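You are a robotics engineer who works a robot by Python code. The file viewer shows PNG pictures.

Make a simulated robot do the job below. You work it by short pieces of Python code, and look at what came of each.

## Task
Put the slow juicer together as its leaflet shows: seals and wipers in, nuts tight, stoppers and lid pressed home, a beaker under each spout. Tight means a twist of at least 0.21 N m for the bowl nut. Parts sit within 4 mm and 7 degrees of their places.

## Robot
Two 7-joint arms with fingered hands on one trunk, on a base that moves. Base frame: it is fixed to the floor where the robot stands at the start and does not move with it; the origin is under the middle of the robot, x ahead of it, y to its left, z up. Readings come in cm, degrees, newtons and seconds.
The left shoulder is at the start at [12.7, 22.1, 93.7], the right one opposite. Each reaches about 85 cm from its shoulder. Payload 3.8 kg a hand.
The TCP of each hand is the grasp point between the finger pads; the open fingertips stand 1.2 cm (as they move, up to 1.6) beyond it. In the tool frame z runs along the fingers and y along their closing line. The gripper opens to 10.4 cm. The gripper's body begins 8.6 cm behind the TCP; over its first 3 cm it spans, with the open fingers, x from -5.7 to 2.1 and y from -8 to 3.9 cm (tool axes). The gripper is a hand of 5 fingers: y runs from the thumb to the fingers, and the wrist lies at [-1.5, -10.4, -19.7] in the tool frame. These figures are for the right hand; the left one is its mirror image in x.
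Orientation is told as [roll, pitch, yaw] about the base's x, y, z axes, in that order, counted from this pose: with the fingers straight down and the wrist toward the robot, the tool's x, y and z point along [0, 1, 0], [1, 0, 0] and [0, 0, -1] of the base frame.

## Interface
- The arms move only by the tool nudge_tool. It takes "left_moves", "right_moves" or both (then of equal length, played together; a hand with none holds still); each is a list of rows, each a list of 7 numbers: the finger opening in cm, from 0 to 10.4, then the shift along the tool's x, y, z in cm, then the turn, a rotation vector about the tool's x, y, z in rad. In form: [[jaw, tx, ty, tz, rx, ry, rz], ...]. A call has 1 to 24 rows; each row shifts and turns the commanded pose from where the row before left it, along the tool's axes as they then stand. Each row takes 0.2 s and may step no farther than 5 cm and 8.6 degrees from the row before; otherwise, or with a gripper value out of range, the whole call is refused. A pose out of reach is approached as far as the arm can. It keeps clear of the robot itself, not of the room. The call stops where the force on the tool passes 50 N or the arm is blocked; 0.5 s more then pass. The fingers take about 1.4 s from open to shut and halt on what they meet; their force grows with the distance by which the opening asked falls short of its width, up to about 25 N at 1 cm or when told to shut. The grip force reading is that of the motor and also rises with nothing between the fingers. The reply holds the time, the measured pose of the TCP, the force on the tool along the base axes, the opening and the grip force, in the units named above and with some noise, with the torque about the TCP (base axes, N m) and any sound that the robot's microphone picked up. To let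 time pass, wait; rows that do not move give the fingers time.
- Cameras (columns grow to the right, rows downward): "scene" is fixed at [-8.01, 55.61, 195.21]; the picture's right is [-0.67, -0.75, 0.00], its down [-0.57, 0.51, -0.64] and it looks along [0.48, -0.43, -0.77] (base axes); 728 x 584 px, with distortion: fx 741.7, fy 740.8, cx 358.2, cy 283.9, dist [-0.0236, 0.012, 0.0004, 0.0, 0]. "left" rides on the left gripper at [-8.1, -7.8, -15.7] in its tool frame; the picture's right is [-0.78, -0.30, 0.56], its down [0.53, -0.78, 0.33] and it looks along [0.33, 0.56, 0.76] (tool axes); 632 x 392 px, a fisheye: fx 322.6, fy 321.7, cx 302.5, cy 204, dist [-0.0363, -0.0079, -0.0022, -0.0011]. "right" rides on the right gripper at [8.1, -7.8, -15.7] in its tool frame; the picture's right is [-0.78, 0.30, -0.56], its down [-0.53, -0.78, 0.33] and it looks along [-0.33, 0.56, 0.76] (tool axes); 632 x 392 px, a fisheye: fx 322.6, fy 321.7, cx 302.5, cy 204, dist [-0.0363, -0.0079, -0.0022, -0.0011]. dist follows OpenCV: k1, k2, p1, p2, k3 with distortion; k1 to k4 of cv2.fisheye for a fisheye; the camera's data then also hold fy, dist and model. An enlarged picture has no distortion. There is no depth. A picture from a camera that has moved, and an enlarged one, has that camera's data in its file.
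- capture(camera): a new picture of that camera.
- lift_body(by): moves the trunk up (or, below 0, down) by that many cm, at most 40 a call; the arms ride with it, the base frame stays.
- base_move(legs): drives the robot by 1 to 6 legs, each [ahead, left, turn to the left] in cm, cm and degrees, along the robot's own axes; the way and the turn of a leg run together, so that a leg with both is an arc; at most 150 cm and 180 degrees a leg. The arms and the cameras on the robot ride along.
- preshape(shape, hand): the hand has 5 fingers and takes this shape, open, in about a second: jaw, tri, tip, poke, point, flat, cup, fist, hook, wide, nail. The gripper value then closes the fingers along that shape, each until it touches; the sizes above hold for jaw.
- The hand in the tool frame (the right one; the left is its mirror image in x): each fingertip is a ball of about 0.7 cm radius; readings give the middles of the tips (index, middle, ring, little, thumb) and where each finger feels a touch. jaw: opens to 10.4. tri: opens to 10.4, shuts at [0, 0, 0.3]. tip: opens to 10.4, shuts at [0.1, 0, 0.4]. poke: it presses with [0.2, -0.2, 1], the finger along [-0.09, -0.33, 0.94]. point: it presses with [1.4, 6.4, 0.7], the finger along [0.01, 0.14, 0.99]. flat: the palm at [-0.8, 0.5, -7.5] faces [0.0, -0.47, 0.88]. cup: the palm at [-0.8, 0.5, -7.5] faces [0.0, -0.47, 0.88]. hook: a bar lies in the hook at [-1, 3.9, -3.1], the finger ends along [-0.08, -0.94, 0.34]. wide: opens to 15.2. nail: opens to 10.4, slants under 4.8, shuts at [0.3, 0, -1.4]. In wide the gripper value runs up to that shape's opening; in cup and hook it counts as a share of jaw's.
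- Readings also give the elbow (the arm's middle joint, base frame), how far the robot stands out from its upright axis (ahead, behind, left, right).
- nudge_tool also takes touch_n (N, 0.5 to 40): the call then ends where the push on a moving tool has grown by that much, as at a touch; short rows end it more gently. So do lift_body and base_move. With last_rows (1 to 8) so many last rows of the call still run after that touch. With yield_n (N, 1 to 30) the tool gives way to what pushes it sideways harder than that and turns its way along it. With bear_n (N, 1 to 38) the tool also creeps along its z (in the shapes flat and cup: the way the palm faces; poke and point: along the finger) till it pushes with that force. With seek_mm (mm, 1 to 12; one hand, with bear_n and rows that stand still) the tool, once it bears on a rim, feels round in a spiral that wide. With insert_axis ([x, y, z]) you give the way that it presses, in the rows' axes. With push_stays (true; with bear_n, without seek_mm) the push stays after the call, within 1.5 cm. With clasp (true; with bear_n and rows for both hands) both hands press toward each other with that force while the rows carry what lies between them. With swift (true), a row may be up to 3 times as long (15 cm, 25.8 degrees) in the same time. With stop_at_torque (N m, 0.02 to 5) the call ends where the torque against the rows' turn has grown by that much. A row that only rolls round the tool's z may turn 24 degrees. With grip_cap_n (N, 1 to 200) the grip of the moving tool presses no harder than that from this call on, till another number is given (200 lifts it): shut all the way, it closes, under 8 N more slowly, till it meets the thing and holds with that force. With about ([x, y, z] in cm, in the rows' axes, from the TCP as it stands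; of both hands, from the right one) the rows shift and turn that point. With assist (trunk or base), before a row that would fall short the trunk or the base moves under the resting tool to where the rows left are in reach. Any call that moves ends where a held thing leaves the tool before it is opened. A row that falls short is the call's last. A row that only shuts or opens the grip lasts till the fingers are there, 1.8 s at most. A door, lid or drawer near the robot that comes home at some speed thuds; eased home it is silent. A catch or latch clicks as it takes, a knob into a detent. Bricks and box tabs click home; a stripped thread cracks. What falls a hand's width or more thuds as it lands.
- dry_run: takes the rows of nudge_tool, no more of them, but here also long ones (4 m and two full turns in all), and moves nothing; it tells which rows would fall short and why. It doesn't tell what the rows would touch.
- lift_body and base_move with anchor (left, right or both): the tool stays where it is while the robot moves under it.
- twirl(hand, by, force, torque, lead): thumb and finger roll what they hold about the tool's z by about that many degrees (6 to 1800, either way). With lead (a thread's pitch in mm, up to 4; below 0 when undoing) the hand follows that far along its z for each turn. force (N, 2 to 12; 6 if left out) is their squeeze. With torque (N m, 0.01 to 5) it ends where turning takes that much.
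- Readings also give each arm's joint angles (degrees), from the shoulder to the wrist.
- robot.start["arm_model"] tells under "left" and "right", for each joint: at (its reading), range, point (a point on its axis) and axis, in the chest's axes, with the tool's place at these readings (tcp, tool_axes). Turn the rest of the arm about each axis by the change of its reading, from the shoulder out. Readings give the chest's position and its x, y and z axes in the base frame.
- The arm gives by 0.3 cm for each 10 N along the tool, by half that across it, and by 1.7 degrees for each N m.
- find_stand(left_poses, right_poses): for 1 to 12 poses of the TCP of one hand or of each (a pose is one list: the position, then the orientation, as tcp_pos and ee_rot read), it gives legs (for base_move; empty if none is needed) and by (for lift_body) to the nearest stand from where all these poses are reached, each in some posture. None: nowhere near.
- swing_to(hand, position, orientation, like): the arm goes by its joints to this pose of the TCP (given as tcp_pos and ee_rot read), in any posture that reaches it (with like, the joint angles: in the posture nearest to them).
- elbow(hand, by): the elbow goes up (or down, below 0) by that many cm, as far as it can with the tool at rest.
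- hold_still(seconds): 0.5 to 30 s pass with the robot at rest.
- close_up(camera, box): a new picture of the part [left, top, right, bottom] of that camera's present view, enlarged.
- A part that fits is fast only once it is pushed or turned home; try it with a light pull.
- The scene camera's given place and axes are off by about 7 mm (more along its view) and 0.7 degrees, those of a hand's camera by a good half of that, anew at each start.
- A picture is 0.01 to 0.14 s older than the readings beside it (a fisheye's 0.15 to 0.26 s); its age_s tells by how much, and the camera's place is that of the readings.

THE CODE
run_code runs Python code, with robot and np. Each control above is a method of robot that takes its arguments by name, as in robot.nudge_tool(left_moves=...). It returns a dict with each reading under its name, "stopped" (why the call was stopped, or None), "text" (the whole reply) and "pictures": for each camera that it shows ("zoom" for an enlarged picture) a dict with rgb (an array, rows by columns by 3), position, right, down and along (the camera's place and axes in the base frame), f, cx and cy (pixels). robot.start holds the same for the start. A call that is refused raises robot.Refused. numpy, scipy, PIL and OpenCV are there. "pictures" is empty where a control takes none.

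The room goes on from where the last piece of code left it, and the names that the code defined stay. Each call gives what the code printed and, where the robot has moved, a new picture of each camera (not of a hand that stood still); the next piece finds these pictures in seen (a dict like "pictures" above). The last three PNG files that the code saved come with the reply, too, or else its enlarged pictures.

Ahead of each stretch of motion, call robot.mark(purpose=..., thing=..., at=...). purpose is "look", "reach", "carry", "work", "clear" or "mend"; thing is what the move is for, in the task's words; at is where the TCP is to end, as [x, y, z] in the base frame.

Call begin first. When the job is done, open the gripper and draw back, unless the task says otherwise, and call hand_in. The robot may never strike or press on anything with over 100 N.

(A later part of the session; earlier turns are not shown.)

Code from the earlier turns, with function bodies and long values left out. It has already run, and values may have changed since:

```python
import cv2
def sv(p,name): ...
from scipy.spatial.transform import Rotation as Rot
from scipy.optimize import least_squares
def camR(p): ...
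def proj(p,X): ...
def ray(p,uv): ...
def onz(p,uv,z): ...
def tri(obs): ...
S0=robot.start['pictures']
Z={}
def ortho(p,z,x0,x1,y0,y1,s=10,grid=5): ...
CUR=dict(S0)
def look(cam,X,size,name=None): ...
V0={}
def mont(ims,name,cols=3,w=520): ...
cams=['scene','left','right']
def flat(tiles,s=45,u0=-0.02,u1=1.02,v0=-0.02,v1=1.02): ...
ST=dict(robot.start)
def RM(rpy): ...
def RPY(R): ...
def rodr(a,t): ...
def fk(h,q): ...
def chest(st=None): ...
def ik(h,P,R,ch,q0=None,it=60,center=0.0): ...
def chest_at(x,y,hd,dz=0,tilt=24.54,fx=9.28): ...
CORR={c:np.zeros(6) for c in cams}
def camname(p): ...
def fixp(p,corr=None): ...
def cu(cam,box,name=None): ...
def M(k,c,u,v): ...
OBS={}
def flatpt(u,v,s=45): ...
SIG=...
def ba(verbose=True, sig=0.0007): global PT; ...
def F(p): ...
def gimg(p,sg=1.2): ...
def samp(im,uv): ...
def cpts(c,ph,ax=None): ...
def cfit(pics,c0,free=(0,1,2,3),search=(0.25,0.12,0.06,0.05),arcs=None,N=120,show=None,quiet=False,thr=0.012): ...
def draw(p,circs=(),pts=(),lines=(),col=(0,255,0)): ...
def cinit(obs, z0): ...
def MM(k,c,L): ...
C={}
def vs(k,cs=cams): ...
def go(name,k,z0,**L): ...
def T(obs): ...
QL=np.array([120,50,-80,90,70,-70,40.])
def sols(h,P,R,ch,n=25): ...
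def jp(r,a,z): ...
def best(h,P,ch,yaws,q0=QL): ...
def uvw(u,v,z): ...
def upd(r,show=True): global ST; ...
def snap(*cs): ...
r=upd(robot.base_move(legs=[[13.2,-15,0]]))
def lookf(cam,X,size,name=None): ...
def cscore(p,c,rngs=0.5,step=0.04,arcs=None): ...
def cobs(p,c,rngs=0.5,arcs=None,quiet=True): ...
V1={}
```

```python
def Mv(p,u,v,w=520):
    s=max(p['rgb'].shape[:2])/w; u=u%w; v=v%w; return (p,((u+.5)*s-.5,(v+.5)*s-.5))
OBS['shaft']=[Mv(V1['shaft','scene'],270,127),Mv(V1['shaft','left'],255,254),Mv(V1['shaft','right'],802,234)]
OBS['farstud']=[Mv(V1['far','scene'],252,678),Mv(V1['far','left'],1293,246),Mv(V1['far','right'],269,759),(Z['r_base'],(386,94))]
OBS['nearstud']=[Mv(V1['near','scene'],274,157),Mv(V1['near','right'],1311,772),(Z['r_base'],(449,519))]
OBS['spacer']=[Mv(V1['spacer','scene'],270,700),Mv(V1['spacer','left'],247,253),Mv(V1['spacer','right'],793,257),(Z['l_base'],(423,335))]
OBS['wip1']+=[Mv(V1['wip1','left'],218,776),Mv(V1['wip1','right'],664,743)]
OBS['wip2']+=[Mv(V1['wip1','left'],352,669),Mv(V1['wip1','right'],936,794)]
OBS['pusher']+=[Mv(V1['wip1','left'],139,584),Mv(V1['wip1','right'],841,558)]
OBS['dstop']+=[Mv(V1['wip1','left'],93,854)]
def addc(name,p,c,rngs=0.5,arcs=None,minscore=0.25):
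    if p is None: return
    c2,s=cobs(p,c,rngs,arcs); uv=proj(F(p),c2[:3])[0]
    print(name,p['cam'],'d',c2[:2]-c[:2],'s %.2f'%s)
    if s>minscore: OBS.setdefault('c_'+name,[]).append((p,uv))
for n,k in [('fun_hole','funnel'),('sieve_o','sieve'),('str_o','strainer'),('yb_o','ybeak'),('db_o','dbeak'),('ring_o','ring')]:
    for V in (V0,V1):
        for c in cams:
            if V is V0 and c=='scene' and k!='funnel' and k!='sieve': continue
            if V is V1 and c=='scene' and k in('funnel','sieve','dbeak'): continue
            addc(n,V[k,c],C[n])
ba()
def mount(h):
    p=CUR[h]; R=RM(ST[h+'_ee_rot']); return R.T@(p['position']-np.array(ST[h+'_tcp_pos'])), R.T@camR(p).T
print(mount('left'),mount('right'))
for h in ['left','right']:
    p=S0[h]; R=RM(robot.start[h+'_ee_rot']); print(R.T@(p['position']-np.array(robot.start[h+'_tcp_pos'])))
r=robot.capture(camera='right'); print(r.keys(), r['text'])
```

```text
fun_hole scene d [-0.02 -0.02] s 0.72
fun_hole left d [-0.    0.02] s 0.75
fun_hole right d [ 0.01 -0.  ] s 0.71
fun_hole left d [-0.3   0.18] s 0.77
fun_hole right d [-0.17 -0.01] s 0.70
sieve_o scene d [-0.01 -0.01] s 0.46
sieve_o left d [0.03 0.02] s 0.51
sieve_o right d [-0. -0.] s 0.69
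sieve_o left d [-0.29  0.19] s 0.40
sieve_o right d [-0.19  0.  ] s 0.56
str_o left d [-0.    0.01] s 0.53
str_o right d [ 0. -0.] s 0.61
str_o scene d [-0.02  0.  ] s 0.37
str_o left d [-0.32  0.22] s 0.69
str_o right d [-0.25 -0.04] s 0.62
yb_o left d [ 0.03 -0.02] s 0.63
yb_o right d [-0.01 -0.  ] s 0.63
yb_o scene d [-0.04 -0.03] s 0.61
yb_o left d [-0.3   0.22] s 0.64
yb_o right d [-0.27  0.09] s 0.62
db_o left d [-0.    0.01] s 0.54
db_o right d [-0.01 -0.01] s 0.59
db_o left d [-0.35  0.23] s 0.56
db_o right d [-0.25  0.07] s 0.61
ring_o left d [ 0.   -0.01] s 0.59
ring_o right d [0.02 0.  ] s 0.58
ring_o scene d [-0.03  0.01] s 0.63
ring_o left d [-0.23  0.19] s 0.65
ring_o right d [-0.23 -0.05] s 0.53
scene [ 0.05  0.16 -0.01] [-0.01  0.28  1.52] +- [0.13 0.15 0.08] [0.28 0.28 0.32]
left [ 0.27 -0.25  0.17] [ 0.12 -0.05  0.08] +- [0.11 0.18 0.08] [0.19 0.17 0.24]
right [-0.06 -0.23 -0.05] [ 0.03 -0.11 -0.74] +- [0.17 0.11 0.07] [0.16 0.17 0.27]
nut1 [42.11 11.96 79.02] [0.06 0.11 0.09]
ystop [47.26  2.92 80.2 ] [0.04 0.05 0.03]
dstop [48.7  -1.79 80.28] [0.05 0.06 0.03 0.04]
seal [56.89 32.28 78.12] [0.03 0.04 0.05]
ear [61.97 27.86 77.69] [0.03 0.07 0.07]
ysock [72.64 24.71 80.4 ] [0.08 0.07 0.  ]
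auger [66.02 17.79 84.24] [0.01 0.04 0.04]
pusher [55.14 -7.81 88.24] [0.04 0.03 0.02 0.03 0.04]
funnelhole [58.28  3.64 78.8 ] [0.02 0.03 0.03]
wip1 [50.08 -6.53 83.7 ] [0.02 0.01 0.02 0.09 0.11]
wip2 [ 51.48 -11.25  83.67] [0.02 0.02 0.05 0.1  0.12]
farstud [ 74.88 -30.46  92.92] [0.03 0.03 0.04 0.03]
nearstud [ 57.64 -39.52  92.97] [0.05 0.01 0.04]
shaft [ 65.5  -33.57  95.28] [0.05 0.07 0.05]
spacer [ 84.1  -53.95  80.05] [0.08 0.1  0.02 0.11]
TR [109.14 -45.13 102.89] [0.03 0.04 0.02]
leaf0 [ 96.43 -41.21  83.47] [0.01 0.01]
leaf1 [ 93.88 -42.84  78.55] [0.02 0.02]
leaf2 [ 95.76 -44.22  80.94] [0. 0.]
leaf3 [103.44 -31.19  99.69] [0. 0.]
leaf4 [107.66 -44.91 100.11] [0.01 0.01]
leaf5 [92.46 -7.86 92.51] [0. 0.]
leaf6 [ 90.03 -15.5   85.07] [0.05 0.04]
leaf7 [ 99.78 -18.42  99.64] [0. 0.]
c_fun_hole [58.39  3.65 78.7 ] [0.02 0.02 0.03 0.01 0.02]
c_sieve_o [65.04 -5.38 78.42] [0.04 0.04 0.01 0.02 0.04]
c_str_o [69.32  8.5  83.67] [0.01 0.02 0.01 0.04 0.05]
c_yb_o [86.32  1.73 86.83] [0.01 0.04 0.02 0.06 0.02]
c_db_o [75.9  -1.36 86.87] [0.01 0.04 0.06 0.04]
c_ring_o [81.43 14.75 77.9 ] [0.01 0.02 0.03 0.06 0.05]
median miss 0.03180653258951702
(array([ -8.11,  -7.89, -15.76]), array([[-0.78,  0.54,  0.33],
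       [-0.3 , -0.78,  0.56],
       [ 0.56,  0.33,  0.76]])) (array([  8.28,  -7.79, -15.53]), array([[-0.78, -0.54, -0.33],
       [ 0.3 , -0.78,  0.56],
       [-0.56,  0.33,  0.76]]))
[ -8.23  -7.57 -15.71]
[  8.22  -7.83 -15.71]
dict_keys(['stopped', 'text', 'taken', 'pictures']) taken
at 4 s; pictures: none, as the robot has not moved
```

```python
np.set_printoptions(precision=3)
for i in range(3):
    r=upd(robot.hold_still(seconds=0.5),False); snap('left','right')
    print(r['t'],r['right_tcp_pos'],r['right_ee_rot'],CUR['right']['position'],CUR['right']['along'],r['robot x, y, heading'],r['left_tcp_pos'],CUR['left']['position'],CUR['left']['along'])
np.set_printoptions(precision=2)
```

```text
4.2 [54.33, -40.62, 120.03] [-0.1, 0.2, -0.1] [ 46.61 -32.32 135.59] [ 0.552 -0.337 -0.763] [13.42, -15.25, 0.1] [64.39, -1.31, 124.56] [ 56.6   -9.46 140.28] [ 0.557  0.332 -0.761]
4.7 [54.35, -40.63, 120.0] [-0.1, 0.2, -0.1] [ 46.63 -32.34 135.57] [ 0.551 -0.337 -0.763] [13.41, -15.24, 0.1] [64.41, -1.33, 124.55] [ 56.63  -9.48 140.27] [ 0.556  0.332 -0.761]
5.2 [54.35, -40.64, 120.0] [-0.1, 0.2, -0.1] [ 46.64 -32.35 135.57] [ 0.551 -0.336 -0.763] [13.41, -15.24, 0.1] [64.41, -1.34, 124.55] [ 56.63  -9.49 140.27] [ 0.556  0.333 -0.761]
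at 5 s; pictures: scene
```

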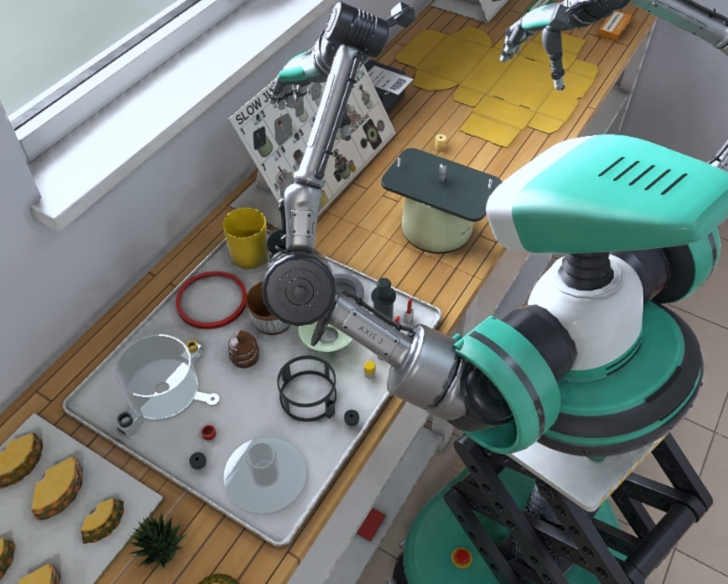

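```python
def transfer(po,uv,X,size,half=28):
    pn=lookf(po['cam'],X,size)
    # warp old patch into new picture by direction
    un=proj(F(pn),X)[0]; g=np.arange(-half,half+1); U,V=np.meshgrid(g,g)
    d0=ray(po,uv)[0]; uc=proj(dict(pn,position=po['position']),po['position']+d0*50)[0]
    d=ray(pn,np.stack([U.ravel()+uc[0],V.ravel()+uc[1]],1)); uo=proj(po,po['position']+d*50).reshape(U.shape+(2,)).astype(np.float32)
    t=cv2.remap(po['rgb'],uo[...,0],uo[...,1],cv2.INTER_CUBIC,borderMode=cv2.BORDER_REPLICATE)
    m=cv2.matchTemplate(pn['rgb'],t,cv2.TM_CCOEFF_NORMED); yy,xx=np.mgrid[:m.shape[0],:m.shape[1]]; m[np.hypot(xx+half-uc[0],yy+half-uc[1])>60]=-1
    j,i=np.unravel_index(m.argmax(),m.shape); return (pn,(i+half,j+half)),m.max()
bad=[id(p) for (k,c),p in V1.items() if c!='scene' and p is not None]
for k in list(OBS):
    new=[]
    for p,uv in OBS[k]:
        if id(p) in bad:
            if k.startswith('c_'): continue
            o,s=transfer(p,uv,PT[k],7); print(k,p['cam'],'%.2f'%s); 
            if s>0.8: new.append(o)
        else: new.append((p,uv))
    OBS[k]=new
for c in cams: CORR[c]=np.zeros(6)
ba(False)
for n,k,s in [('fun_hole','funnel',7),('sieve_o','sieve',12),('str_o','strainer',12),('yb_o','ybeak',12),('db_o','dbeak',12),('ring_o','ring',17)]:
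    C[n][:3]=PT['c_'+n]
    for c in ['left','right']:
        V1[k,c]=lookf(c,C[n][:3],s); addc(n,V1[k,c],C[n])
ba()
print(mount('left')[0],mount('right')[0])
```

```text
dstop left 0.49
pusher left 0.24
pusher right 0.14
wip1 left 0.99
wip1 right 1.00
wip2 left 0.99
wip2 right 1.00
farstud left 0.99
farstud right 0.98
nearstud right 0.98
shaft left 0.98
shaft right 0.98
spacer left 1.00
spacer right 1.00
scene [-0.2   0.14  0.33] [-0.17  0.06  0.43] +- [0.14 0.16 0.09] [0.29 0.28 0.33]
left [ 0.19 -0.32  0.65] [-0.02 -0.16  0.18] +- [0.13 0.2  0.11] [0.18 0.18 0.23]
right [-0.05 -0.45  0.25] [-0.03  0.18 -0.49] +- [0.17 0.15 0.09] [0.17 0.19 0.26]
median miss 0.019949832088608427
fun_hole left d [ 0.04 -0.05] s 0.75
fun_hole right d [-0.04 -0.04] s 0.62
sieve_o left d [ 0.02 -0.02] s 0.43
sieve_o right d [-0.1  -0.09] s 0.55
str_o left d [ 0.02 -0.02] s 0.71
str_o right d [-0.05 -0.05] s 0.64
yb_o left d [ 0.02 -0.02] s 0.64
yb_o right d [-0.08 -0.07] s 0.62
db_o left d [-0.02 -0.02] s 0.58
db_o right d [-0.07 -0.05] s 0.60
ring_o left d [ 0.07 -0.01] s 0.67
ring_o right d [-0.07 -0.06] s 0.55
scene [-0.25  0.13  0.36] [-0.15 -0.01  0.45] +- [0.12 0.15 0.08] [0.29 0.26 0.29]
left [ 0.12 -0.31  0.71] [-0.04 -0.17  0.18] +- [0.11 0.19 0.08] [0.18 0.18 0.23]
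right [-0.06 -0.5   0.31] [-0.06  0.21 -0.49] +- [0.17 0.12 0.07] [0.17 0.19 0.26]
nut1 [42.11 12.47 78.32] [0.05 0.05 0.04]
ystop [47.3   3.27 79.45] [0.03 0.01 0.02]
dstop [48.74 -1.53 79.47] [0.04 0.02 0.01]
seal [57.16 32.97 77.58] [0.03 0.01 0.04]
ear [62.28 28.48 77.1 ] [0.02 0.04 0.04]
ysock [73.07 25.21 79.8 ] [0.08 0.07 0.01]
auger [66.36 18.22 83.64] [0.01 0.03 0.03]
pusher [55.26 -7.7  87.5 ] [0.06 0.04 0.03]
funnelhole [58.46  3.97 78.03] [0.02 0.02 0.  ]
wip1 [50.11 -6.33 82.97] [0.01 0.04 0.02 0.04 0.07]
wip2 [ 51.52 -11.12  82.88] [0.01 0.03 0.04 0.07 0.09]
farstud [ 75.11 -30.7   92.07] [0.03 0.02 0.05 0.04]
nearstud [ 57.58 -39.72  92.19] [0.02 0.   0.01]
shaft [ 65.63 -33.85  94.39] [0.03 0.02 0.01]
spacer [ 84.08 -54.19  79.05] [0.01 0.05 0.11 0.11]
TR [109.58 -45.67 102.07] [0.01 0.05 0.06]
leaf0 [ 96.71 -41.5   82.57] [0. 0.]
leaf1 [ 94.11 -43.09  77.61] [0. 0.]
leaf2 [ 95.99 -44.49  80.01] [0.01 0.01]
leaf3 [103.9  -31.55  98.96] [0. 0.]
leaf4 [108.07 -45.41  99.3 ] [0.01 0.01]
leaf5 [92.95 -7.9  91.84] [0.01 0.01]
leaf6 [ 90.45 -15.56  84.27] [0.04 0.03]
leaf7 [100.29 -18.64  98.99] [0. 0.]
c_fun_hole [58.56  3.98 77.95] [0.02 0.03 0.01 0.03 0.02]
c_sieve_o [65.24 -5.2  77.59] [0.03 0.03 0.02 0.02 0.07]
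c_str_o [69.66  8.8  82.99] [0.01 0.03 0.01 0.02 0.02]
c_yb_o [86.82  1.83 86.11] [0.   0.02 0.01 0.02 0.03]
c_db_o [76.28 -1.25 86.14] [0.02 0.04 0.   0.02]
c_ring_o [81.88 15.1  77.22] [0.01 0.01 0.01 0.04 0.03]
median miss 0.023262465532604762
[ -8.19  -7.77 -15.71] [  8.25  -7.78 -15.56]
at 5 s; pictures: 260_zoom.png, 261_zoom.png, 262_zoom.png
```

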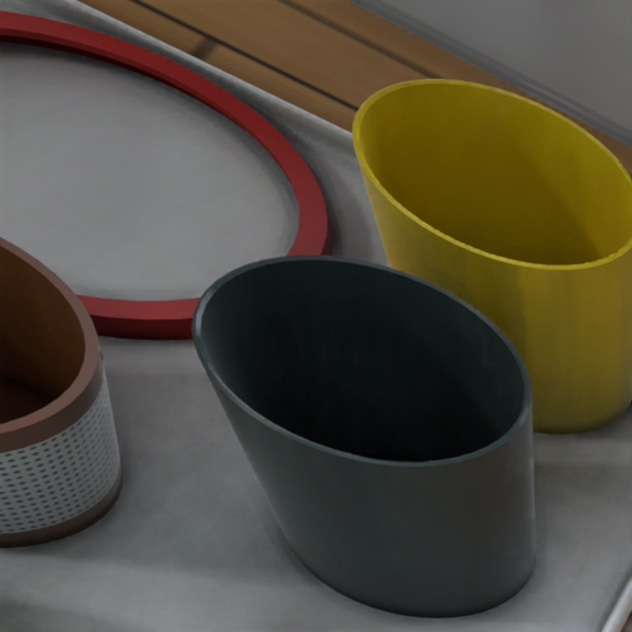

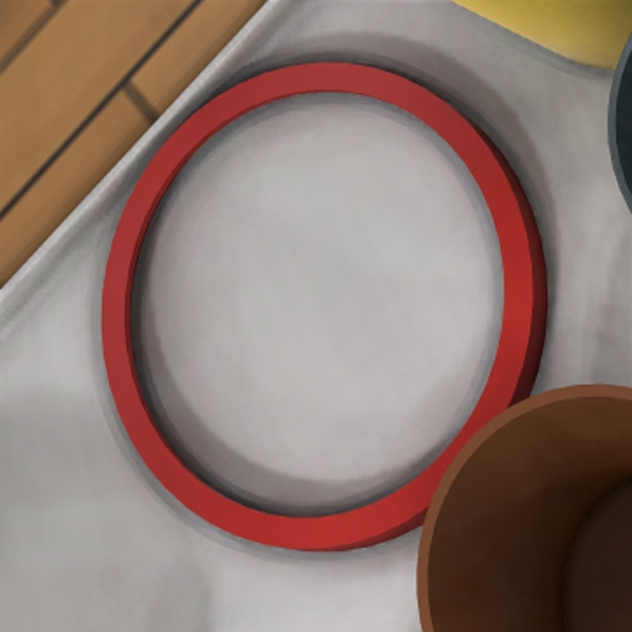

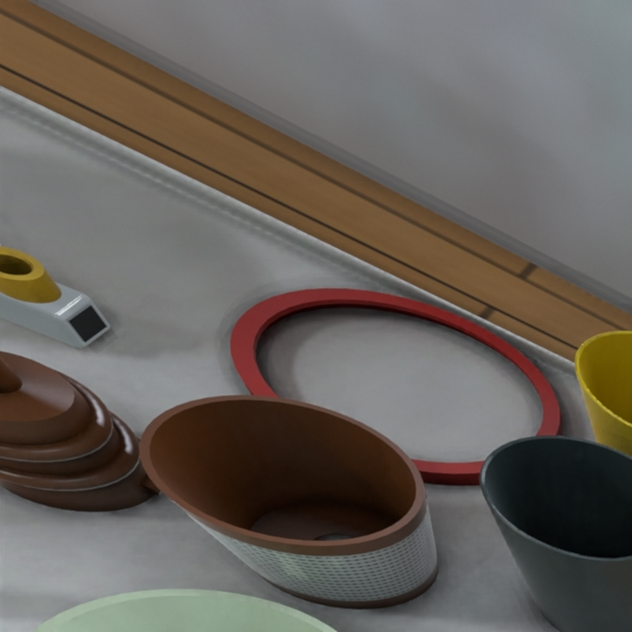

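```python
from scipy.spatial.transform import Slerp
from scipy.interpolate import PchipInterpolator
def pose(h): return np.array(ST[h+'_tcp_pos'],float),RM(ST[h+'_ee_rot'])
def asR(o):
    if np.ndim(o)==0: return RM([0,0,o])
    o=np.array(o,float); return o if o.shape==(3,3) else RM(o)
def curve(P0,R_0,wps,rad=4.0):
    # wps: list of (pos, orientation or None); corners rounded; returns dense poses
    Ps=[np.array(P0,float)]; Rs=[R_0]
    for w in wps: Ps.append(np.array(w[0],float)); Rs.append(Rs[-1] if w[1] is None else asR(w[1]))
    rv=[np.zeros(3)]
    for R in Rs[1:]: rv.append(Rot.from_matrix(R@R_0.T).as_rotvec())
    X=np.hstack([np.array(Ps),np.array(rv)]); out=[X[0]]
    L=lambda a,b:max(np.linalg.norm(a[:3]-b[:3]),1e-6)
    for i in range(1,len(X)-1):
        r=wps[i-1][2] if len(wps[i-1])>2 else rad
        a=X[i]+(X[i-1]-X[i])*min(r/L(X[i],X[i-1]),0.5); b=X[i]+(X[i+1]-X[i])*min(r/L(X[i],X[i+1]),0.5)
        out+=list(np.linspace(out[-1],a,30)[1:]); t=np.linspace(0,1,30)[1:,None]; out+=list((1-t)**2*a+2*t*(1-t)*X[i]+t*t*b)
    out+=list(np.linspace(out[-1],X[-1],30)[1:]); return np.array(out)
def plan(h,wps,vmax=4.6,wmax=8.0,n=None,start=None,ease=True,rad=4.0):
    P0,R_0=start or pose(h); D=curve(P0,R_0,wps,rad); d=np.diff(D,axis=0)
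    ds=np.maximum(np.linalg.norm(d[:,:3],axis=1)/vmax,np.degrees(np.linalg.norm(d[:,3:],axis=1))/wmax)+1e-9; s=np.r_[0,np.cumsum(ds)]
    def prof(n):
        v=np.ones(n)
        if ease and n>=3:
            v[0]=0.55; v[-1]=0.35
            if n>=5: v[-2]=0.75
        return v
    m=1
    while prof(m).sum()<s[-1]: m+=1
    n=max(n or 0,m); v=prof(n); u=np.cumsum(v)/v.sum()*s[-1]
    Y=np.stack([np.interp(u,s,D[:,k]) for k in range(6)],1)
    return [(y[:3],Rot.from_rotvec(y[3:]).as_matrix()@R_0) for y in Y]
JAW={'left':10.4,'right':10.4}
def torows(h,poses,jaw=None,start=None,jspan=(0,1)):
    P,R=start or pose(h); rows=[]; j0=JAW[h]; j1=j0 if jaw is None else jaw; n=len(poses)
    for i,(P2,R2) in enumerate(poses):
        f=np.clip(((i+1)/n-jspan[0])/max(jspan[1]-jspan[0],1e-6),0,1)
        rows.append([float(j0+(j1-j0)*f),*map(float,R.T@(P2-P)),*map(float,Rot.from_matrix(R.T@R2).as_rotvec())]); P,R=P2,R2
    return rows
def rep(h):
    print(h,'P',np.array(ST[h+'_tcp_pos']),'rpy',ST[h+'_ee_rot'],'F',ST[h+'_wrist_force'],'T',ST[h+'_ft_torque'],'open',ST[h+'_opening'],'grip',ST[h+'_finger_force'],{k:v for k,v in ST.items() if k.startswith(h) and 'touch' in k},'q',np.round(ST[h+'_joint angles']).astype(int))
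KNOWN=set(robot.start.keys())
def extra(r):
    for line in r['text'].split('\n'):
        if line.split(':')[0] not in KNOWN: print('   |',line)
def nudge(**kw):
    for k in list(ST):
        if 'touch' in k: del ST[k]
    r=upd(robot.nudge_tool(**kw)); extra(r)
    for h in ['left','right']:
        if h+'_moves' in kw: JAW[h]=kw[h+'_moves'][-1][0]; rep(h)
    return r
def move(left=None,right=None,lj=None,rj=None,still=2,vmax=4.6,wmax=8.0,jspan=(0,0.7),dry=False,ease=True,**kw):
    W={h:w for h,w in (('left',left),('right',right)) if w is not None}
    n=max(len(plan(h,w,vmax,wmax,ease=ease)) for h,w in W.items()); rows={}
    for h,w in W.items():
        rr=torows(h,plan(h,w,vmax,wmax,n,ease=ease),lj if h=='left' else rj,jspan=jspan); rows[h+'_moves']=rr+[[rr[-1][0],0,0,0,0,0,0]]*(still if n+still<=24 or n>24 else 24-n)
    N=len(next(iter(rows.values())))
    if dry:
        out={}
        for h,w in W.items():
            ps=plan(h,w,vmax,wmax,n); idx=np.unique(np.linspace(0,n-1,min(n,24)).round().astype(int)); out[h+'_moves']=torows(h,[ps[i] for i in idx])
        r=robot.dry_run(**out); print(N,'rows;',r['text']); return r
    for i in range(0,N,24):
        r=nudge(**{k:v[i:i+24] for k,v in rows.items()},**kw)
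        if r['stopped']: break
    return r
def preshape(h,s):
    r=upd(robot.preshape(shape=s,hand=h)); JAW[h]=15.2 if s=='wide' else 10.4; print(r[h+'_opening'],r[h+'_fingertips']); return r
print(ik('right',[62,-60,99],RM([0,0,65]),chest(),QL,center=1))
for s in sols('right',[62,-60,99],RM([0,0,65]),chest(),30): print(*s)
move(left=[([58,30,97],-25,8),([57.1,32.9,85],-25)],dry=True)
```

```text
(array([109.88,  81.32, -75.33,  79.04, 120.81, -93.55, -60.56]), np.float64(0.000910980369177927), np.float64(21.45194496940944), array([ 28.29, -65.64, 107.57]))
34.29572605878458 [ -0.01 110.71  14.13  79.08 -35.05  80.7  107.56] [ 26.65 -64.26 116.07]
34.228055194340016 [ -0.1  110.58  14.36  79.08 -35.22  80.77 107.66] [ 26.65 -64.28 116.02]
25.094284647228704 [-37.94  98.99  67.44  79.08 -53.43  89.91 117.01] [ 27.61 -65.62 109.67]
24.327075459160127 [ 135.42   81.32 -104.83   79.05  -54.7    90.67  117.56] [ 27.74 -65.64 109.21]
23.836820261588144 [131.09  81.45 -99.81  79.03 124.52 -91.16 -62.09] [ 27.83 -65.65 108.93]
23.78096393670512 [-42.22  98.75  72.44  79.08 -54.27  90.42 117.38] [ 27.7  -65.64 109.35]
23.607927617169395 [ 146.39   80.63 -117.71   79.03  127.5   -89.34  -63.41] [ 27.52 -65.59 110.03]
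22.49830318159958 [118.97  81.54 -85.84  79.04 122.41 -92.5  -61.2 ] [ 28.08 -65.66 108.16]
20.8953192934856 [105.32  81.11 -70.03  79.06 -60.03  94.1  119.77] [ 28.4  -65.63 107.26]
20.101074035133067 [  2.34 126.9   -6.12  79.08 -12.62  74.79  93.94] [ 27.62 -60.68 122.5 ]
17.527906193855898 [149.49   5.13 121.4   79.07  64.9   97.47  50.18] [ 42.61 -42.33 125.52]
13.77109786373397 [145.52   2.92 116.65  79.08  70.05 101.23  48.59] [ 44.   -41.26 124.15]
11.9137954526161 [143.54   1.98 114.32  79.08  72.52 103.09  47.95] [ 44.62 -40.82 123.44]
11.762716463889134 [  68.99   73.01  -22.1    79.07  107.27 -103.24  -56.18] [ 30.66 -64.78 102.73]
11.43302847967611 [ 68.47  72.66 -21.18  79.09 -73.16 103.57 123.92] [ 30.75 -64.73 102.57]
0.0 [  -5.14  147.    -24.41   79.04 -162.43  -75.63 -105.35] [ 31.59 -54.14 127.7 ]
16 rows; every row is in reach
left fingertips at the last pose, as now bent (base frame): [[62.1, 30.0, 84.9], [62.9, 31.5, 84.8], [63.7, 33.0, 85.2], [64.1, 34.5, 87.1], [51.8, 35.5, 85.0]]
at 5 s; pictures: scene
```

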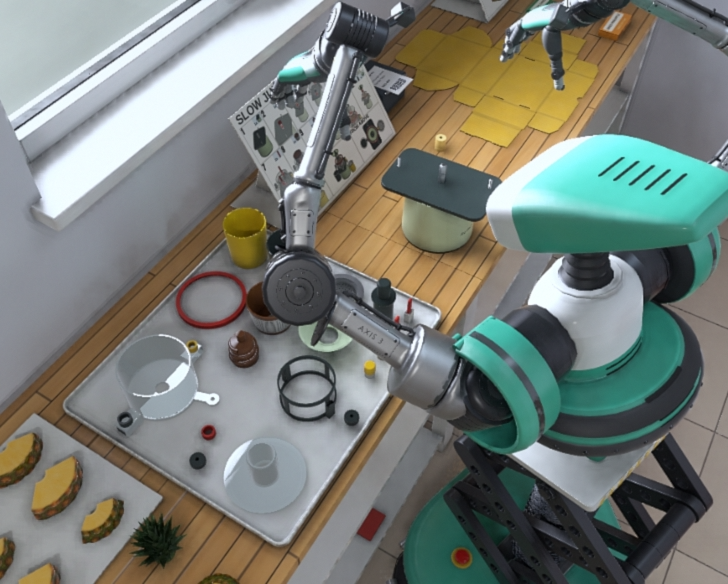

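```python
def jpath(h,q1,n=8):
    q0=np.array(ST[h+'_joint angles']); cp,cR=chest()
    for t in np.linspace(0,1,n):
        p,R,pts,_=fk(h,q0+(np.array(q1)-q0)*t); print('  ',cp+cR@p,RPY(cR@R),cp+cR@pts[3])
qr=[118,81.5,-85,79,122,-92.5,-61]
jpath('right',qr)
```

```text
[ 54.41 -40.54 119.94] [ 0.    0.25 -0.09] [ 20.5  -59.68 124.96]
   [ 53.81 -49.33 119.71] [2.71 0.14 0.96] [ 17.78 -62.01 121.39]
   [ 53.12 -56.18 117.12] [6.02 0.09 5.54] [ 16.6  -63.93 117.31]
   [ 53.3  -60.54 112.94] [ 8.8  -0.57 13.47] [ 17.02 -65.33 113.34]
   [ 54.64 -62.41 108.23] [ 9.92 -1.85 24.19] [ 18.84 -66.19 110.05]
   [ 56.9  -62.31 103.96] [ 8.67 -2.97 36.95] [ 21.67 -66.49 107.93]
   [ 59.53 -61.17 100.72] [ 5.1  -2.65 50.85] [ 24.96 -66.29 107.25]
   [ 62.03 -60.09  98.79] [ 0.15  0.3  64.74] [ 28.12 -65.66 108.09]
at 5 s; pictures: none, as the robot has not moved
```

```python
robot.mark(purpose='clear',thing='room over the motor base',at=[62,-60,99])
r=upd(robot.swing_to(hand='right',position=[62,-60,99],orientation=[0,0,65],like=qr)); rep('right'); extra(r)
robot.mark(purpose='reach',thing='shaft seal',at=[57.1,32.9,84])
preshape('left','tri')
r=move(left=[([58,30,97],-25,8),([57.1,32.9,84],-25)],lj=4.6,still=4)
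print(ST['left_fingertips'])
```

```text
t 9.0 stopped: None
right P [ 62.02 -60.02  98.86] rpy [-0.1, 0.2, 64.7] F [0.1, -1.1, -0.4] T [-0.02, -0.02, 0.03] open 10.37 grip 0.0 {} q [ 99  81 -65  79 119 -93 -61]
t 9.9 stopped: None
10.17 [[-0.91, 5.83, 0.29], [0.91, 5.89, 0.28], [2.55, -0.7, -4.98], [3.63, -0.88, -5.58], [0.0, -5.94, 0.15]]
t 13.6 stopped: None
   | left_mean force: [-0.15, 0.03, -0.4]
   | right_mean force: [-0.14, -0.22, 0.14]
   | left joints allow a turn about the tool's z of: [150.0, -180.0]
left P [57.07 32.98 84.16] rpy [-0.1, 0.1, -24.7] F [0.0, 0.0, -1.1] T [0.01, -0.01, 0.01] open 4.55 grip 0.1 {} q [102 107 -92 107 108 -53 -31]
[[-0.9, 3.02, 0.44], [0.92, 3.05, 0.4], [2.58, -0.72, -5.57], [3.72, -0.8, -6.12], [0.04, -3.23, 0.32]]
at 14 s; pictures: scene, right, left
```

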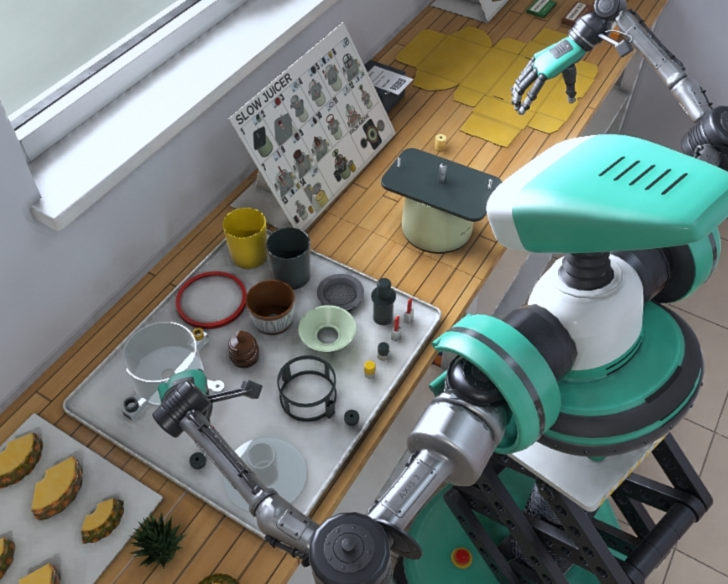

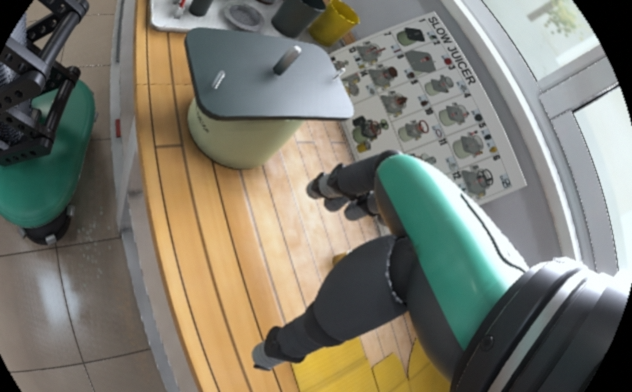

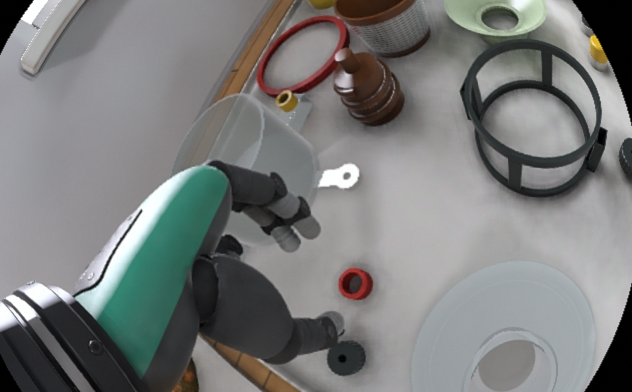

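```python
snap()
V2={}
for k,X,s,c in [('seal',PT['seal'],4,'left'),('nut2',[53.3,37.6,78.3],4,'left'),('ear',PT['ear'],4,'left'),('ysock',PT['ysock'],4,'left'),('auger',PT['auger'],4,'left'),('ystop',PT['ystop'],4,'left'),
                ('shaft',PT['shaft'],5,'right'),('far',PT['farstud'],4,'right'),('near',PT['nearstud'],4,'right'),('cage',[51.4,14.9,79],17,'left'),('lid',[43,29,80],16,'left'),('leaf',PT['leaf1'],10,'right')]:
    V2[k]=lookf(c,X,s)
mont([draw(V2[k],pts=[PT[k]] if k in PT else []) for k in ['seal','nut2','ear','ysock','auger','ystop']],'a.png')
mont([draw(V2['shaft'],pts=[PT['shaft']]),draw(V2['far'],pts=[PT['farstud']]),draw(V2['near'],pts=[PT['nearstud']]),V2['cage'],V2['lid'],draw(V2['leaf'],pts=[PT['leaf0'],PT['leaf1'],PT['leaf2']])],'b.png')
print(mount('left')[0],mount('right')[0])
```

```text
[ -8.    -7.74 -15.52] [  8.16  -7.74 -15.6 ]
at 14 s; pictures: a.png, b.png
```

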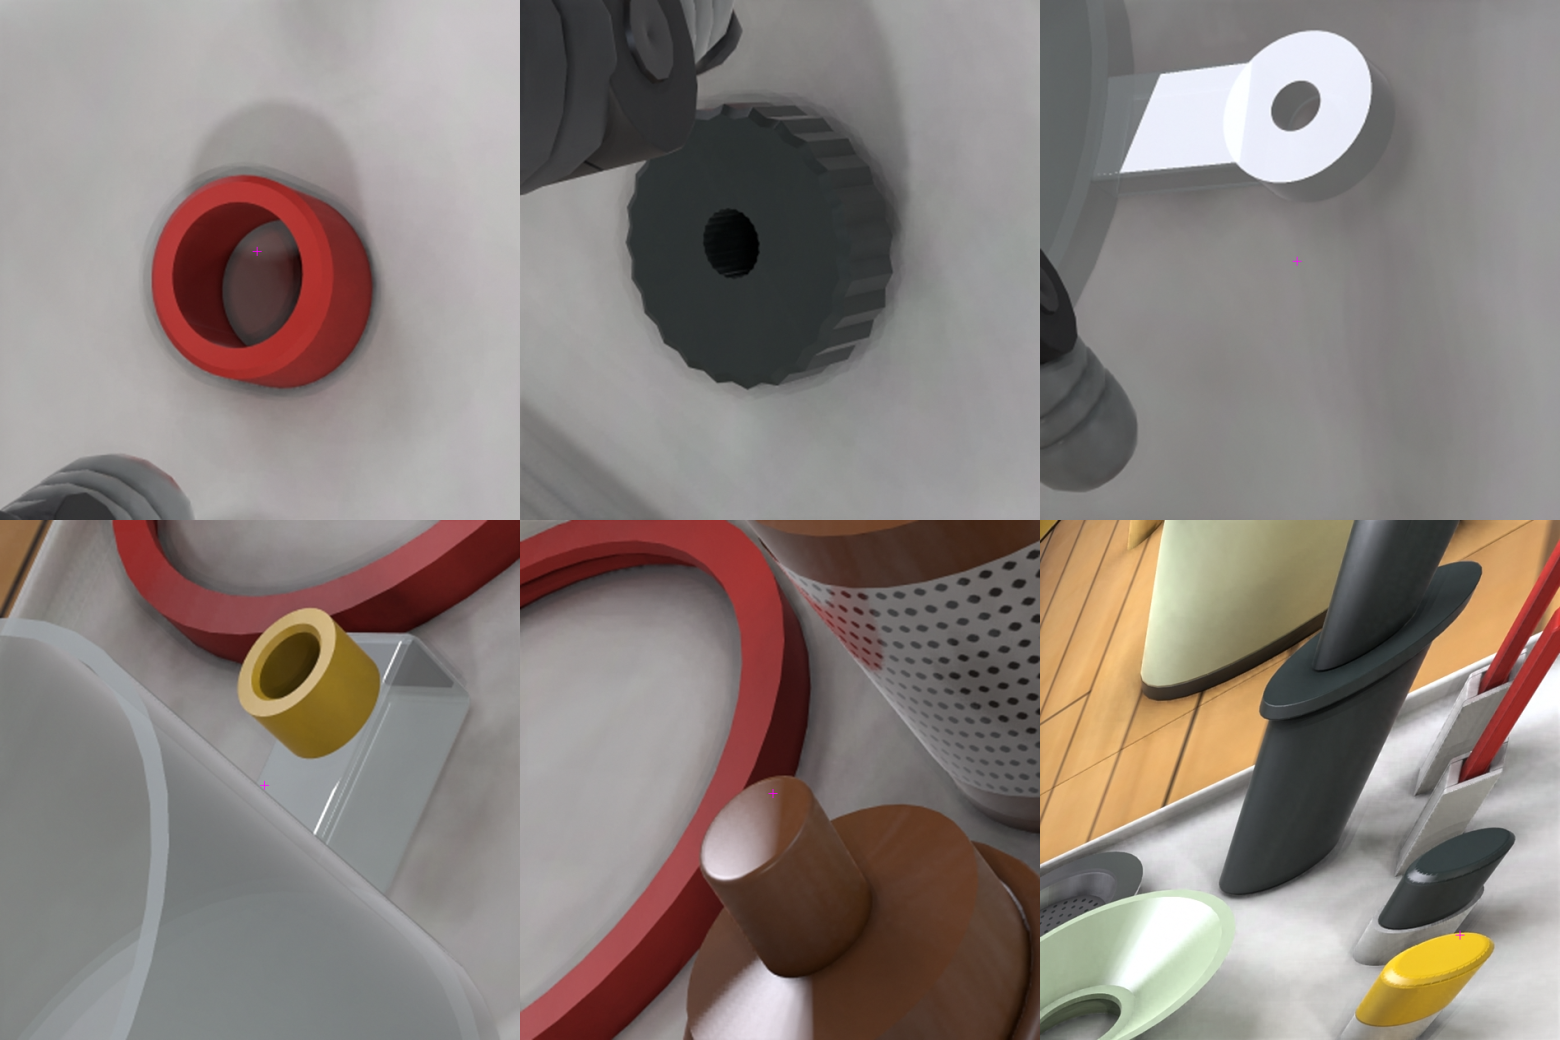

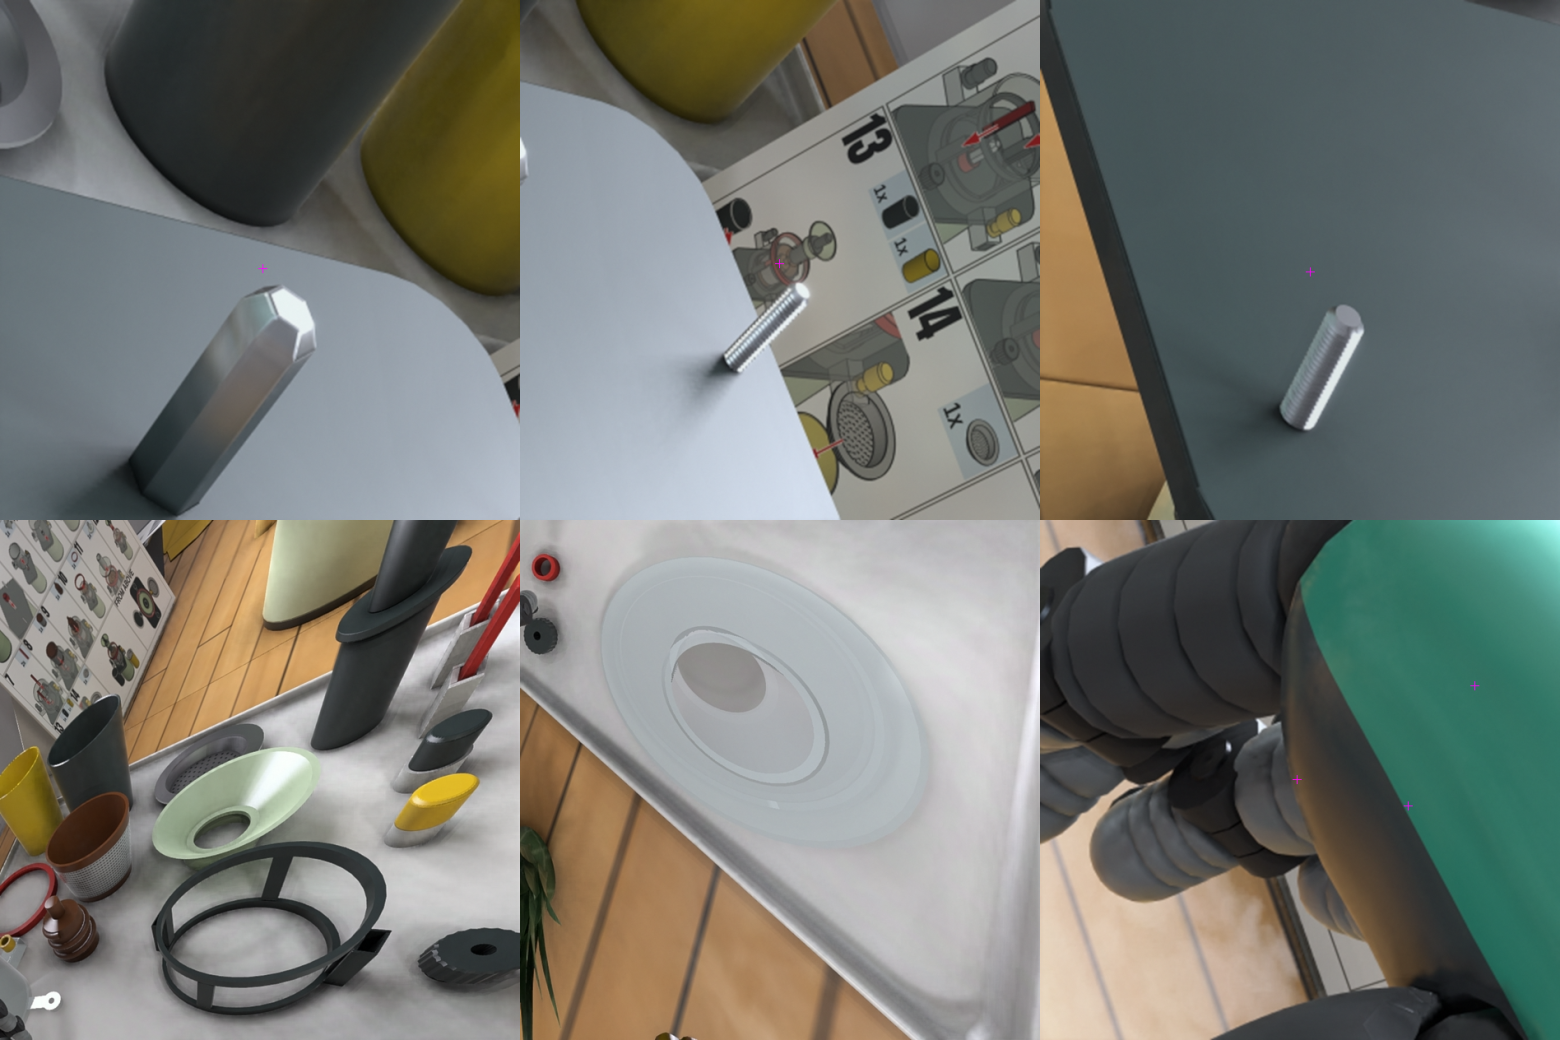

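```python
a=cu('scene',[95,305,250,480],'a.png'); b=cu('left',[150,70,380,300],'b.png')
sv(ortho(F(a),76.9,56,86,18,48,24,grid=2),'c.png')
print(r['text'])
```

```text
t: 13.6
left_tcp_pos: [57.07, 32.98, 84.16]
left_ee_rot: [-0.1, 0.1, -24.7]
left_wrist_force: [0.0, 0.0, -1.1]
left_mean force: [-0.15, 0.03, -0.4]
left_ft_torque: [0.01, -0.01, 0.01]
left_opening: 4.55
left_finger_force: 0.1
left_shape: tri
left_fingertips: [[-0.9, 3.02, 0.44], [0.92, 3.05, 0.4], [2.58, -0.72, -5.57], [3.72, -0.8, -6.12], [0.04, -3.23, 0.32]]
left_joint angles: [102.0, 107.0, -92.2, 107.0, 107.8, -53.0, -31.4]
left_elbow: [15.75, 35.62, 106.43]
right_tcp_pos: [61.98, -60.06, 99.02]
right_ee_rot: [-0.1, 0.1, 64.7]
right_wrist_force: [0.4, -0.6, -0.2]
right_mean force: [-0.14, -0.22, 0.14]
right_ft_torque: [0.02, -0.05, 0.04]
right_opening: 10.37
right_finger_force: 0.1
right_shape: jaw
right_fingertips: [[0.61, 5.77, 0.3], [-1.16, 5.86, 0.42], [-2.84, 5.86, -0.03], [-4.28, 5.66, -1.83], [0.04, -5.94, 0.2]]
right_joint angles: [97.6, 80.9, -61.3, 79.5, 118.5, -94.6, -59.6]
right_elbow: [28.38, -65.43, 106.6]
left joints allow a turn about the tool's z of: [150.0, -180.0]
trunk travel left (down, up): [-15.0, 30.6]
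robot x, y, heading: [13.41, -15.24, 0.1]
stands out: [56.0, 39.0, 59.0, 60.0]
chest position: [17.35, -15.1, 107.19]
chest axes: [[0.97, -0.0014, -0.2432], [0.0014, 1.0, 0.0], [0.2432, -0.0003, 0.97]]
at 14 s; pictures: a.png, b.png, c.png
```

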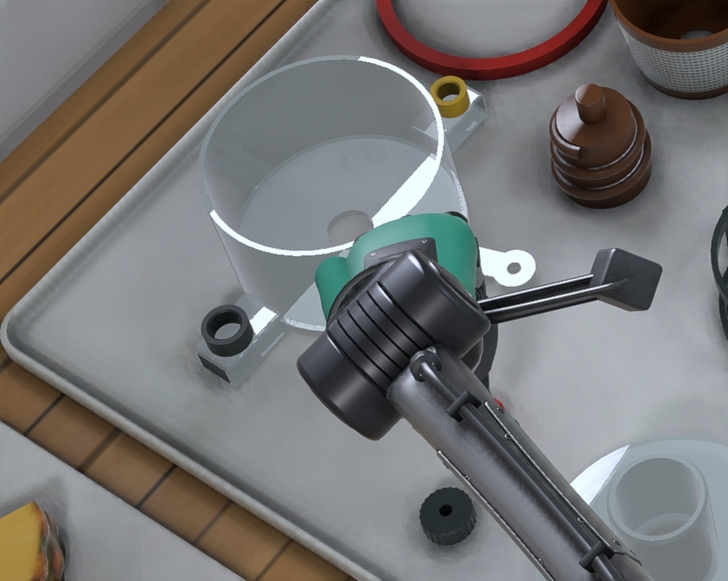

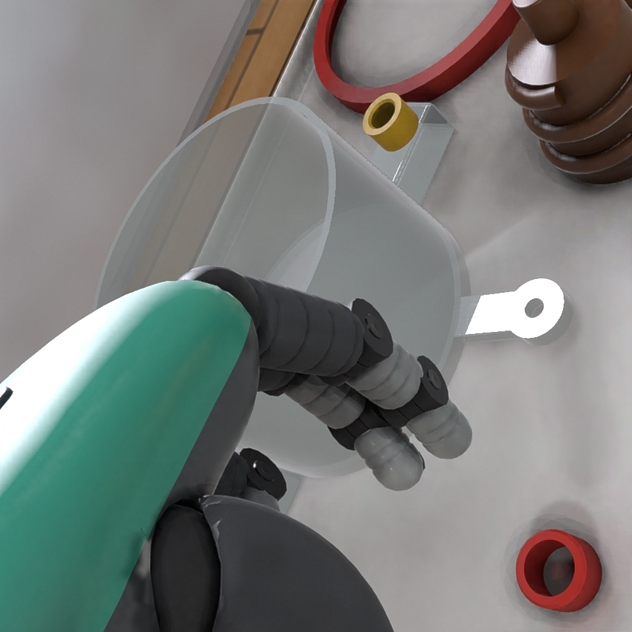

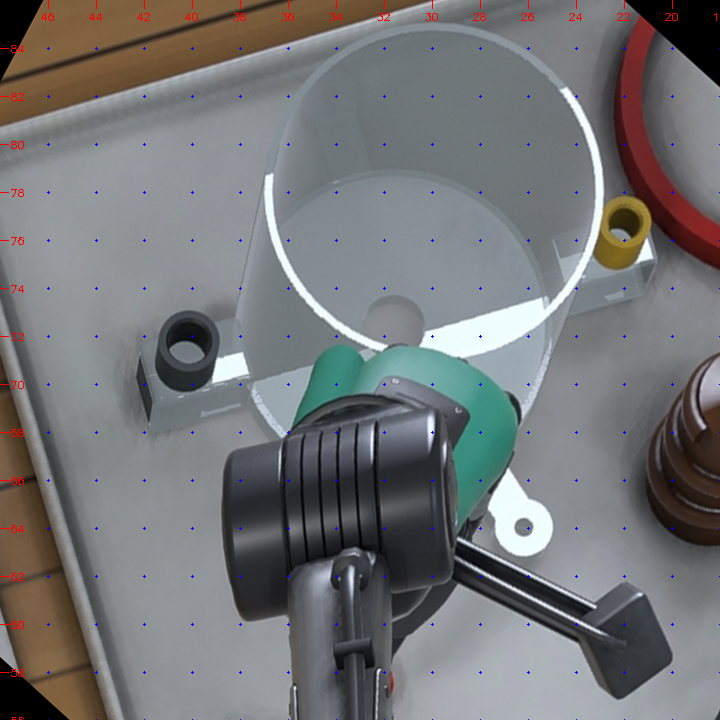

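```python
def ba(verbose=True,sig=0.0006,vs_=0.08,vr_=0.04):
    rows=[]; views={}
    keys=[k for k in OBS if len(OBS[k])>=2]
    for j,k in enumerate(keys):
        for p,uv in OBS[k]:
            Rc=camR(p); d=ray(p,uv)[0]; dc=np.linalg.solve(Rc.T,d); U,_,Vt=np.linalg.svd(Rc)
            vk=(p['cam'],)+tuple(np.round(np.array(p['position'])/1.5).astype(int)) if p['cam']!='scene' else ('scene',)
            rows.append((j,cams.index(p['cam']),np.array(p['position']),U@Vt,dc/np.linalg.norm(dc),views.setdefault(vk,len(views))))
    J=np.array([r[0] for r in rows]); Cc=np.array([r[1] for r in rows]); O=np.array([r[2] for r in rows]); RC=np.array([r[3] for r in rows]); DC=np.array([r[4] for r in rows]); VI=np.array([r[5] for r in rows]); n=len(keys); nv=len(views)
    sg=np.where(Cc==0,sig*0.5,sig*1.3); vsig=np.tile(np.r_[np.radians([vr_]*3),[vs_]*3],nv); S=np.concatenate([SIG[c] for c in cams]+[vsig])
    def res(y,full=False):
        x=y*S; v=x[18:].reshape(nv,6); x=x[:18].reshape(3,6); xx=x[Cc]+v[VI]*(Cc>0)[:,None]; Rs=Rot.from_rotvec(xx[:,:3]).as_matrix()
        d=np.einsum('nij,nj->ni',Rs,DC); d=np.einsum('ni,nij->nj',d,RC); o=O+np.einsum('ni,nij->nj',xx[:,3:],RC)
        Mx=np.eye(3)-d[:,:,None]*d[:,None,:]; w=np.ones(len(J))
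        for it in range(2):
            A=np.zeros((n,3,3)); b=np.zeros((n,3)); np.add.at(A,J,Mx*w[:,None,None]); np.add.at(b,J,np.einsum('nij,nj->ni',Mx,o)*w[:,None])
            X=np.linalg.solve(A+1e-9*np.eye(3),b[...,None])[...,0]; dist=np.linalg.norm(X[J]-o,axis=1); s=np.hypot(dist*sg,0.015); w=1/s**2
        e=np.einsum('nij,nj->ni',Mx,X[J]-o)
        if full: return X,np.linalg.norm(e,axis=1),v
        return np.r_[(e/s[:,None]).ravel(),y]
    y0=np.r_[np.concatenate([CORR[c] for c in cams]),np.zeros(6*nv)]/S
    r=least_squares(res,y0,loss='soft_l1',f_scale=2.0,max_nfev=30)
    sd=(np.sqrt(np.diag(np.linalg.inv(r.jac.T@r.jac)))*S)[:18].reshape(3,6); x=r.x*S
    for i,c in enumerate(cams):
        CORR[c]=x[6*i:6*i+6].copy(); print(c,np.degrees(CORR[c][:3]),CORR[c][3:],'+-',np.degrees(sd[i,:3]),sd[i,3:])
    X,e,v=res(r.x,True); PT.update({k:X[j] for j,k in enumerate(keys)})
    if verbose:
        for j,k in enumerate(keys):
            if verbose is True and not k.startswith('leaf') or (verbose is not True and k in verbose): print(k,X[j],e[J==j])
        print({k[0][0]+str(i):np.round(v[i,3:],2).tolist() for k,i in views.items() if k[0]!='scene'})
    print('median miss %.3f'%np.median(e))
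OBS['seal'].append(Mv(V2['seal'],238,275)); OBS['nut2']=[Mv(V0['nut2','scene'],251,699),Mv(V2['nut2'],731,243)]
OBS['auger'].append(Mv(V2['auger'],756,828)); OBS['ystop'].append(Mv(V2['ystop'],1440,957)); OBS['dstop'].append(Mv(V2['ystop'],1465,850)); OBS['nut1'].append(Mv(V2['cage'],484,949))
OBS['shaft'].append(Mv(V2['shaft'],292,306)); OBS['farstud'].append(Mv(V2['far'],802,290)); OBS['nearstud'].append(Mv(V2['near'],1347,317))
OBS['ear2']=[Mv(V2['ear'],1296,106),(a,(514,268))]; OBS['ysock2']=[Mv(V2['ysock'],285,662),(a,(448,89))]
ba()
```

```text
scene [-0.08 -0.12  0.27] [-0.04  0.31  0.18] +- [0.1  0.11 0.11] [0.27 0.25 0.3 ]
left [ 0.17 -0.5   0.42] [-0.18 -0.32  0.41] +- [0.1  0.13 0.11] [0.15 0.15 0.19]
right [ 0.31 -0.41  0.2 ] [-0.05 -0.   -0.2 ] +- [0.13 0.11 0.11] [0.14 0.13 0.19]
nut1 [42.58 12.63 77.98] [0.04 0.04 0.03 0.01]
ystop [47.84  3.43 79.04] [0.04 0.01 0.04 0.02]
dstop [49.28 -1.39 79.12] [0.04 0.03 0.03 0.04]
seal [57.63 33.29 77.3 ] [0.02 0.03 0.07 0.01]
ear [62.78 28.81 76.83] [0.01 0.03 0.04]
ysock [73.63 25.58 79.61] [0.07 0.07 0.03]
auger [66.88 18.52 83.48] [0.03 0.03 0.07 0.02]
pusher [55.83 -7.56 87.25] [0.05 0.05 0.02]
funnelhole [59.04  4.17 77.75] [0.02 0.02 0.01]
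wip1 [50.67 -6.2  82.7 ] [0.01 0.04 0.02 0.03 0.07]
wip2 [ 52.1  -11.01  82.62] [0.01 0.02 0.03 0.06 0.09]
farstud [ 75.81 -30.54  91.99] [0.03 0.03 0.02 0.03 0.02]
nearstud [ 58.29 -39.72  91.96] [0.03 0.01 0.02 0.  ]
shaft [ 66.34 -33.77  94.23] [0.01 0.01 0.01 0.01]
spacer [ 85.02 -54.13  78.92] [0.03 0.03 0.06 0.12]
TR [110.43 -45.43 102.18] [0.   0.04 0.05]
c_fun_hole [59.13  4.18 77.69] [0.02 0.03 0.01 0.03 0.03]
c_sieve_o [65.88 -5.01 77.38] [0.02 0.03 0.01 0.01 0.05]
c_str_o [70.24  9.07 82.81] [0.   0.02 0.01 0.02 0.03]
c_yb_o [87.46  2.15 86.05] [0.02 0.01 0.01 0.01 0.01]
c_db_o [76.89 -0.99 86.04] [0.02 0.03 0.01 0.01]
c_ring_o [82.5  15.45 77.08] [0.01 0.   0.01 0.03 0.03]
nut2 [54.03 37.94 77.9 ] [0. 0.]
ear2 [64.46 26.54 76.81] [0.01 0.02]
ysock2 [75.38 23.09 79.51] [0.02 0.04]
{'l1': [-0.02, 0.04, 0.02], 'r2': [-0.03, 0.04, 0.04], 'l3': [0.05, -0.06, -0.05], 'l4': [-0.05, -0.01, 0.05], 'r5': [0.07, -0.07, -0.08], 'r6': [-0.04, 0.03, 0.01]}
median miss 0.019
at 14 s; pictures: none, as the robot has not moved
```

```python
def tips(h): P,R=pose(h); return P+np.array(ST[h+'_fingertips'])@R.T
def balls(p,Xs,r=0.7,im=None):
    q=F(p); im=p['rgb'].copy() if im is None else im
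    for X in Xs:
        d=X-q['position']; d/=np.linalg.norm(d); a=np.cross(d,[0,0,1.]); a/=np.linalg.norm(a); b=np.cross(d,a); ph=np.linspace(0,2*np.pi,40)[:,None]
        for u in proj(q,X+r*(np.cos(ph)*a+np.sin(ph)*b)):
            if np.abs(u).max()<5000: cv2.circle(im,(int(u[0]*16),int(u[1]*16)),14,(0,255,0),-1,cv2.LINE_AA,4)
    return im
t=tips('left'); p1=lookf('left',t[:2].mean(0),4); p2=lookf('left',t[4],3.5); t2=tips('right'); p3=lookf('right',t2[0],4); p4=lookf('right',t2[4],3.5); p5=lookf('scene',t2[1],10); p6=lookf('scene',t2[4],10)
mont([balls(p1,t),balls(p2,t),balls(p3,t2),balls(p4,t2),balls(p5,t2),balls(p6,t2)],'a.png')
```

```text
at 14 s; pictures: a.png
```

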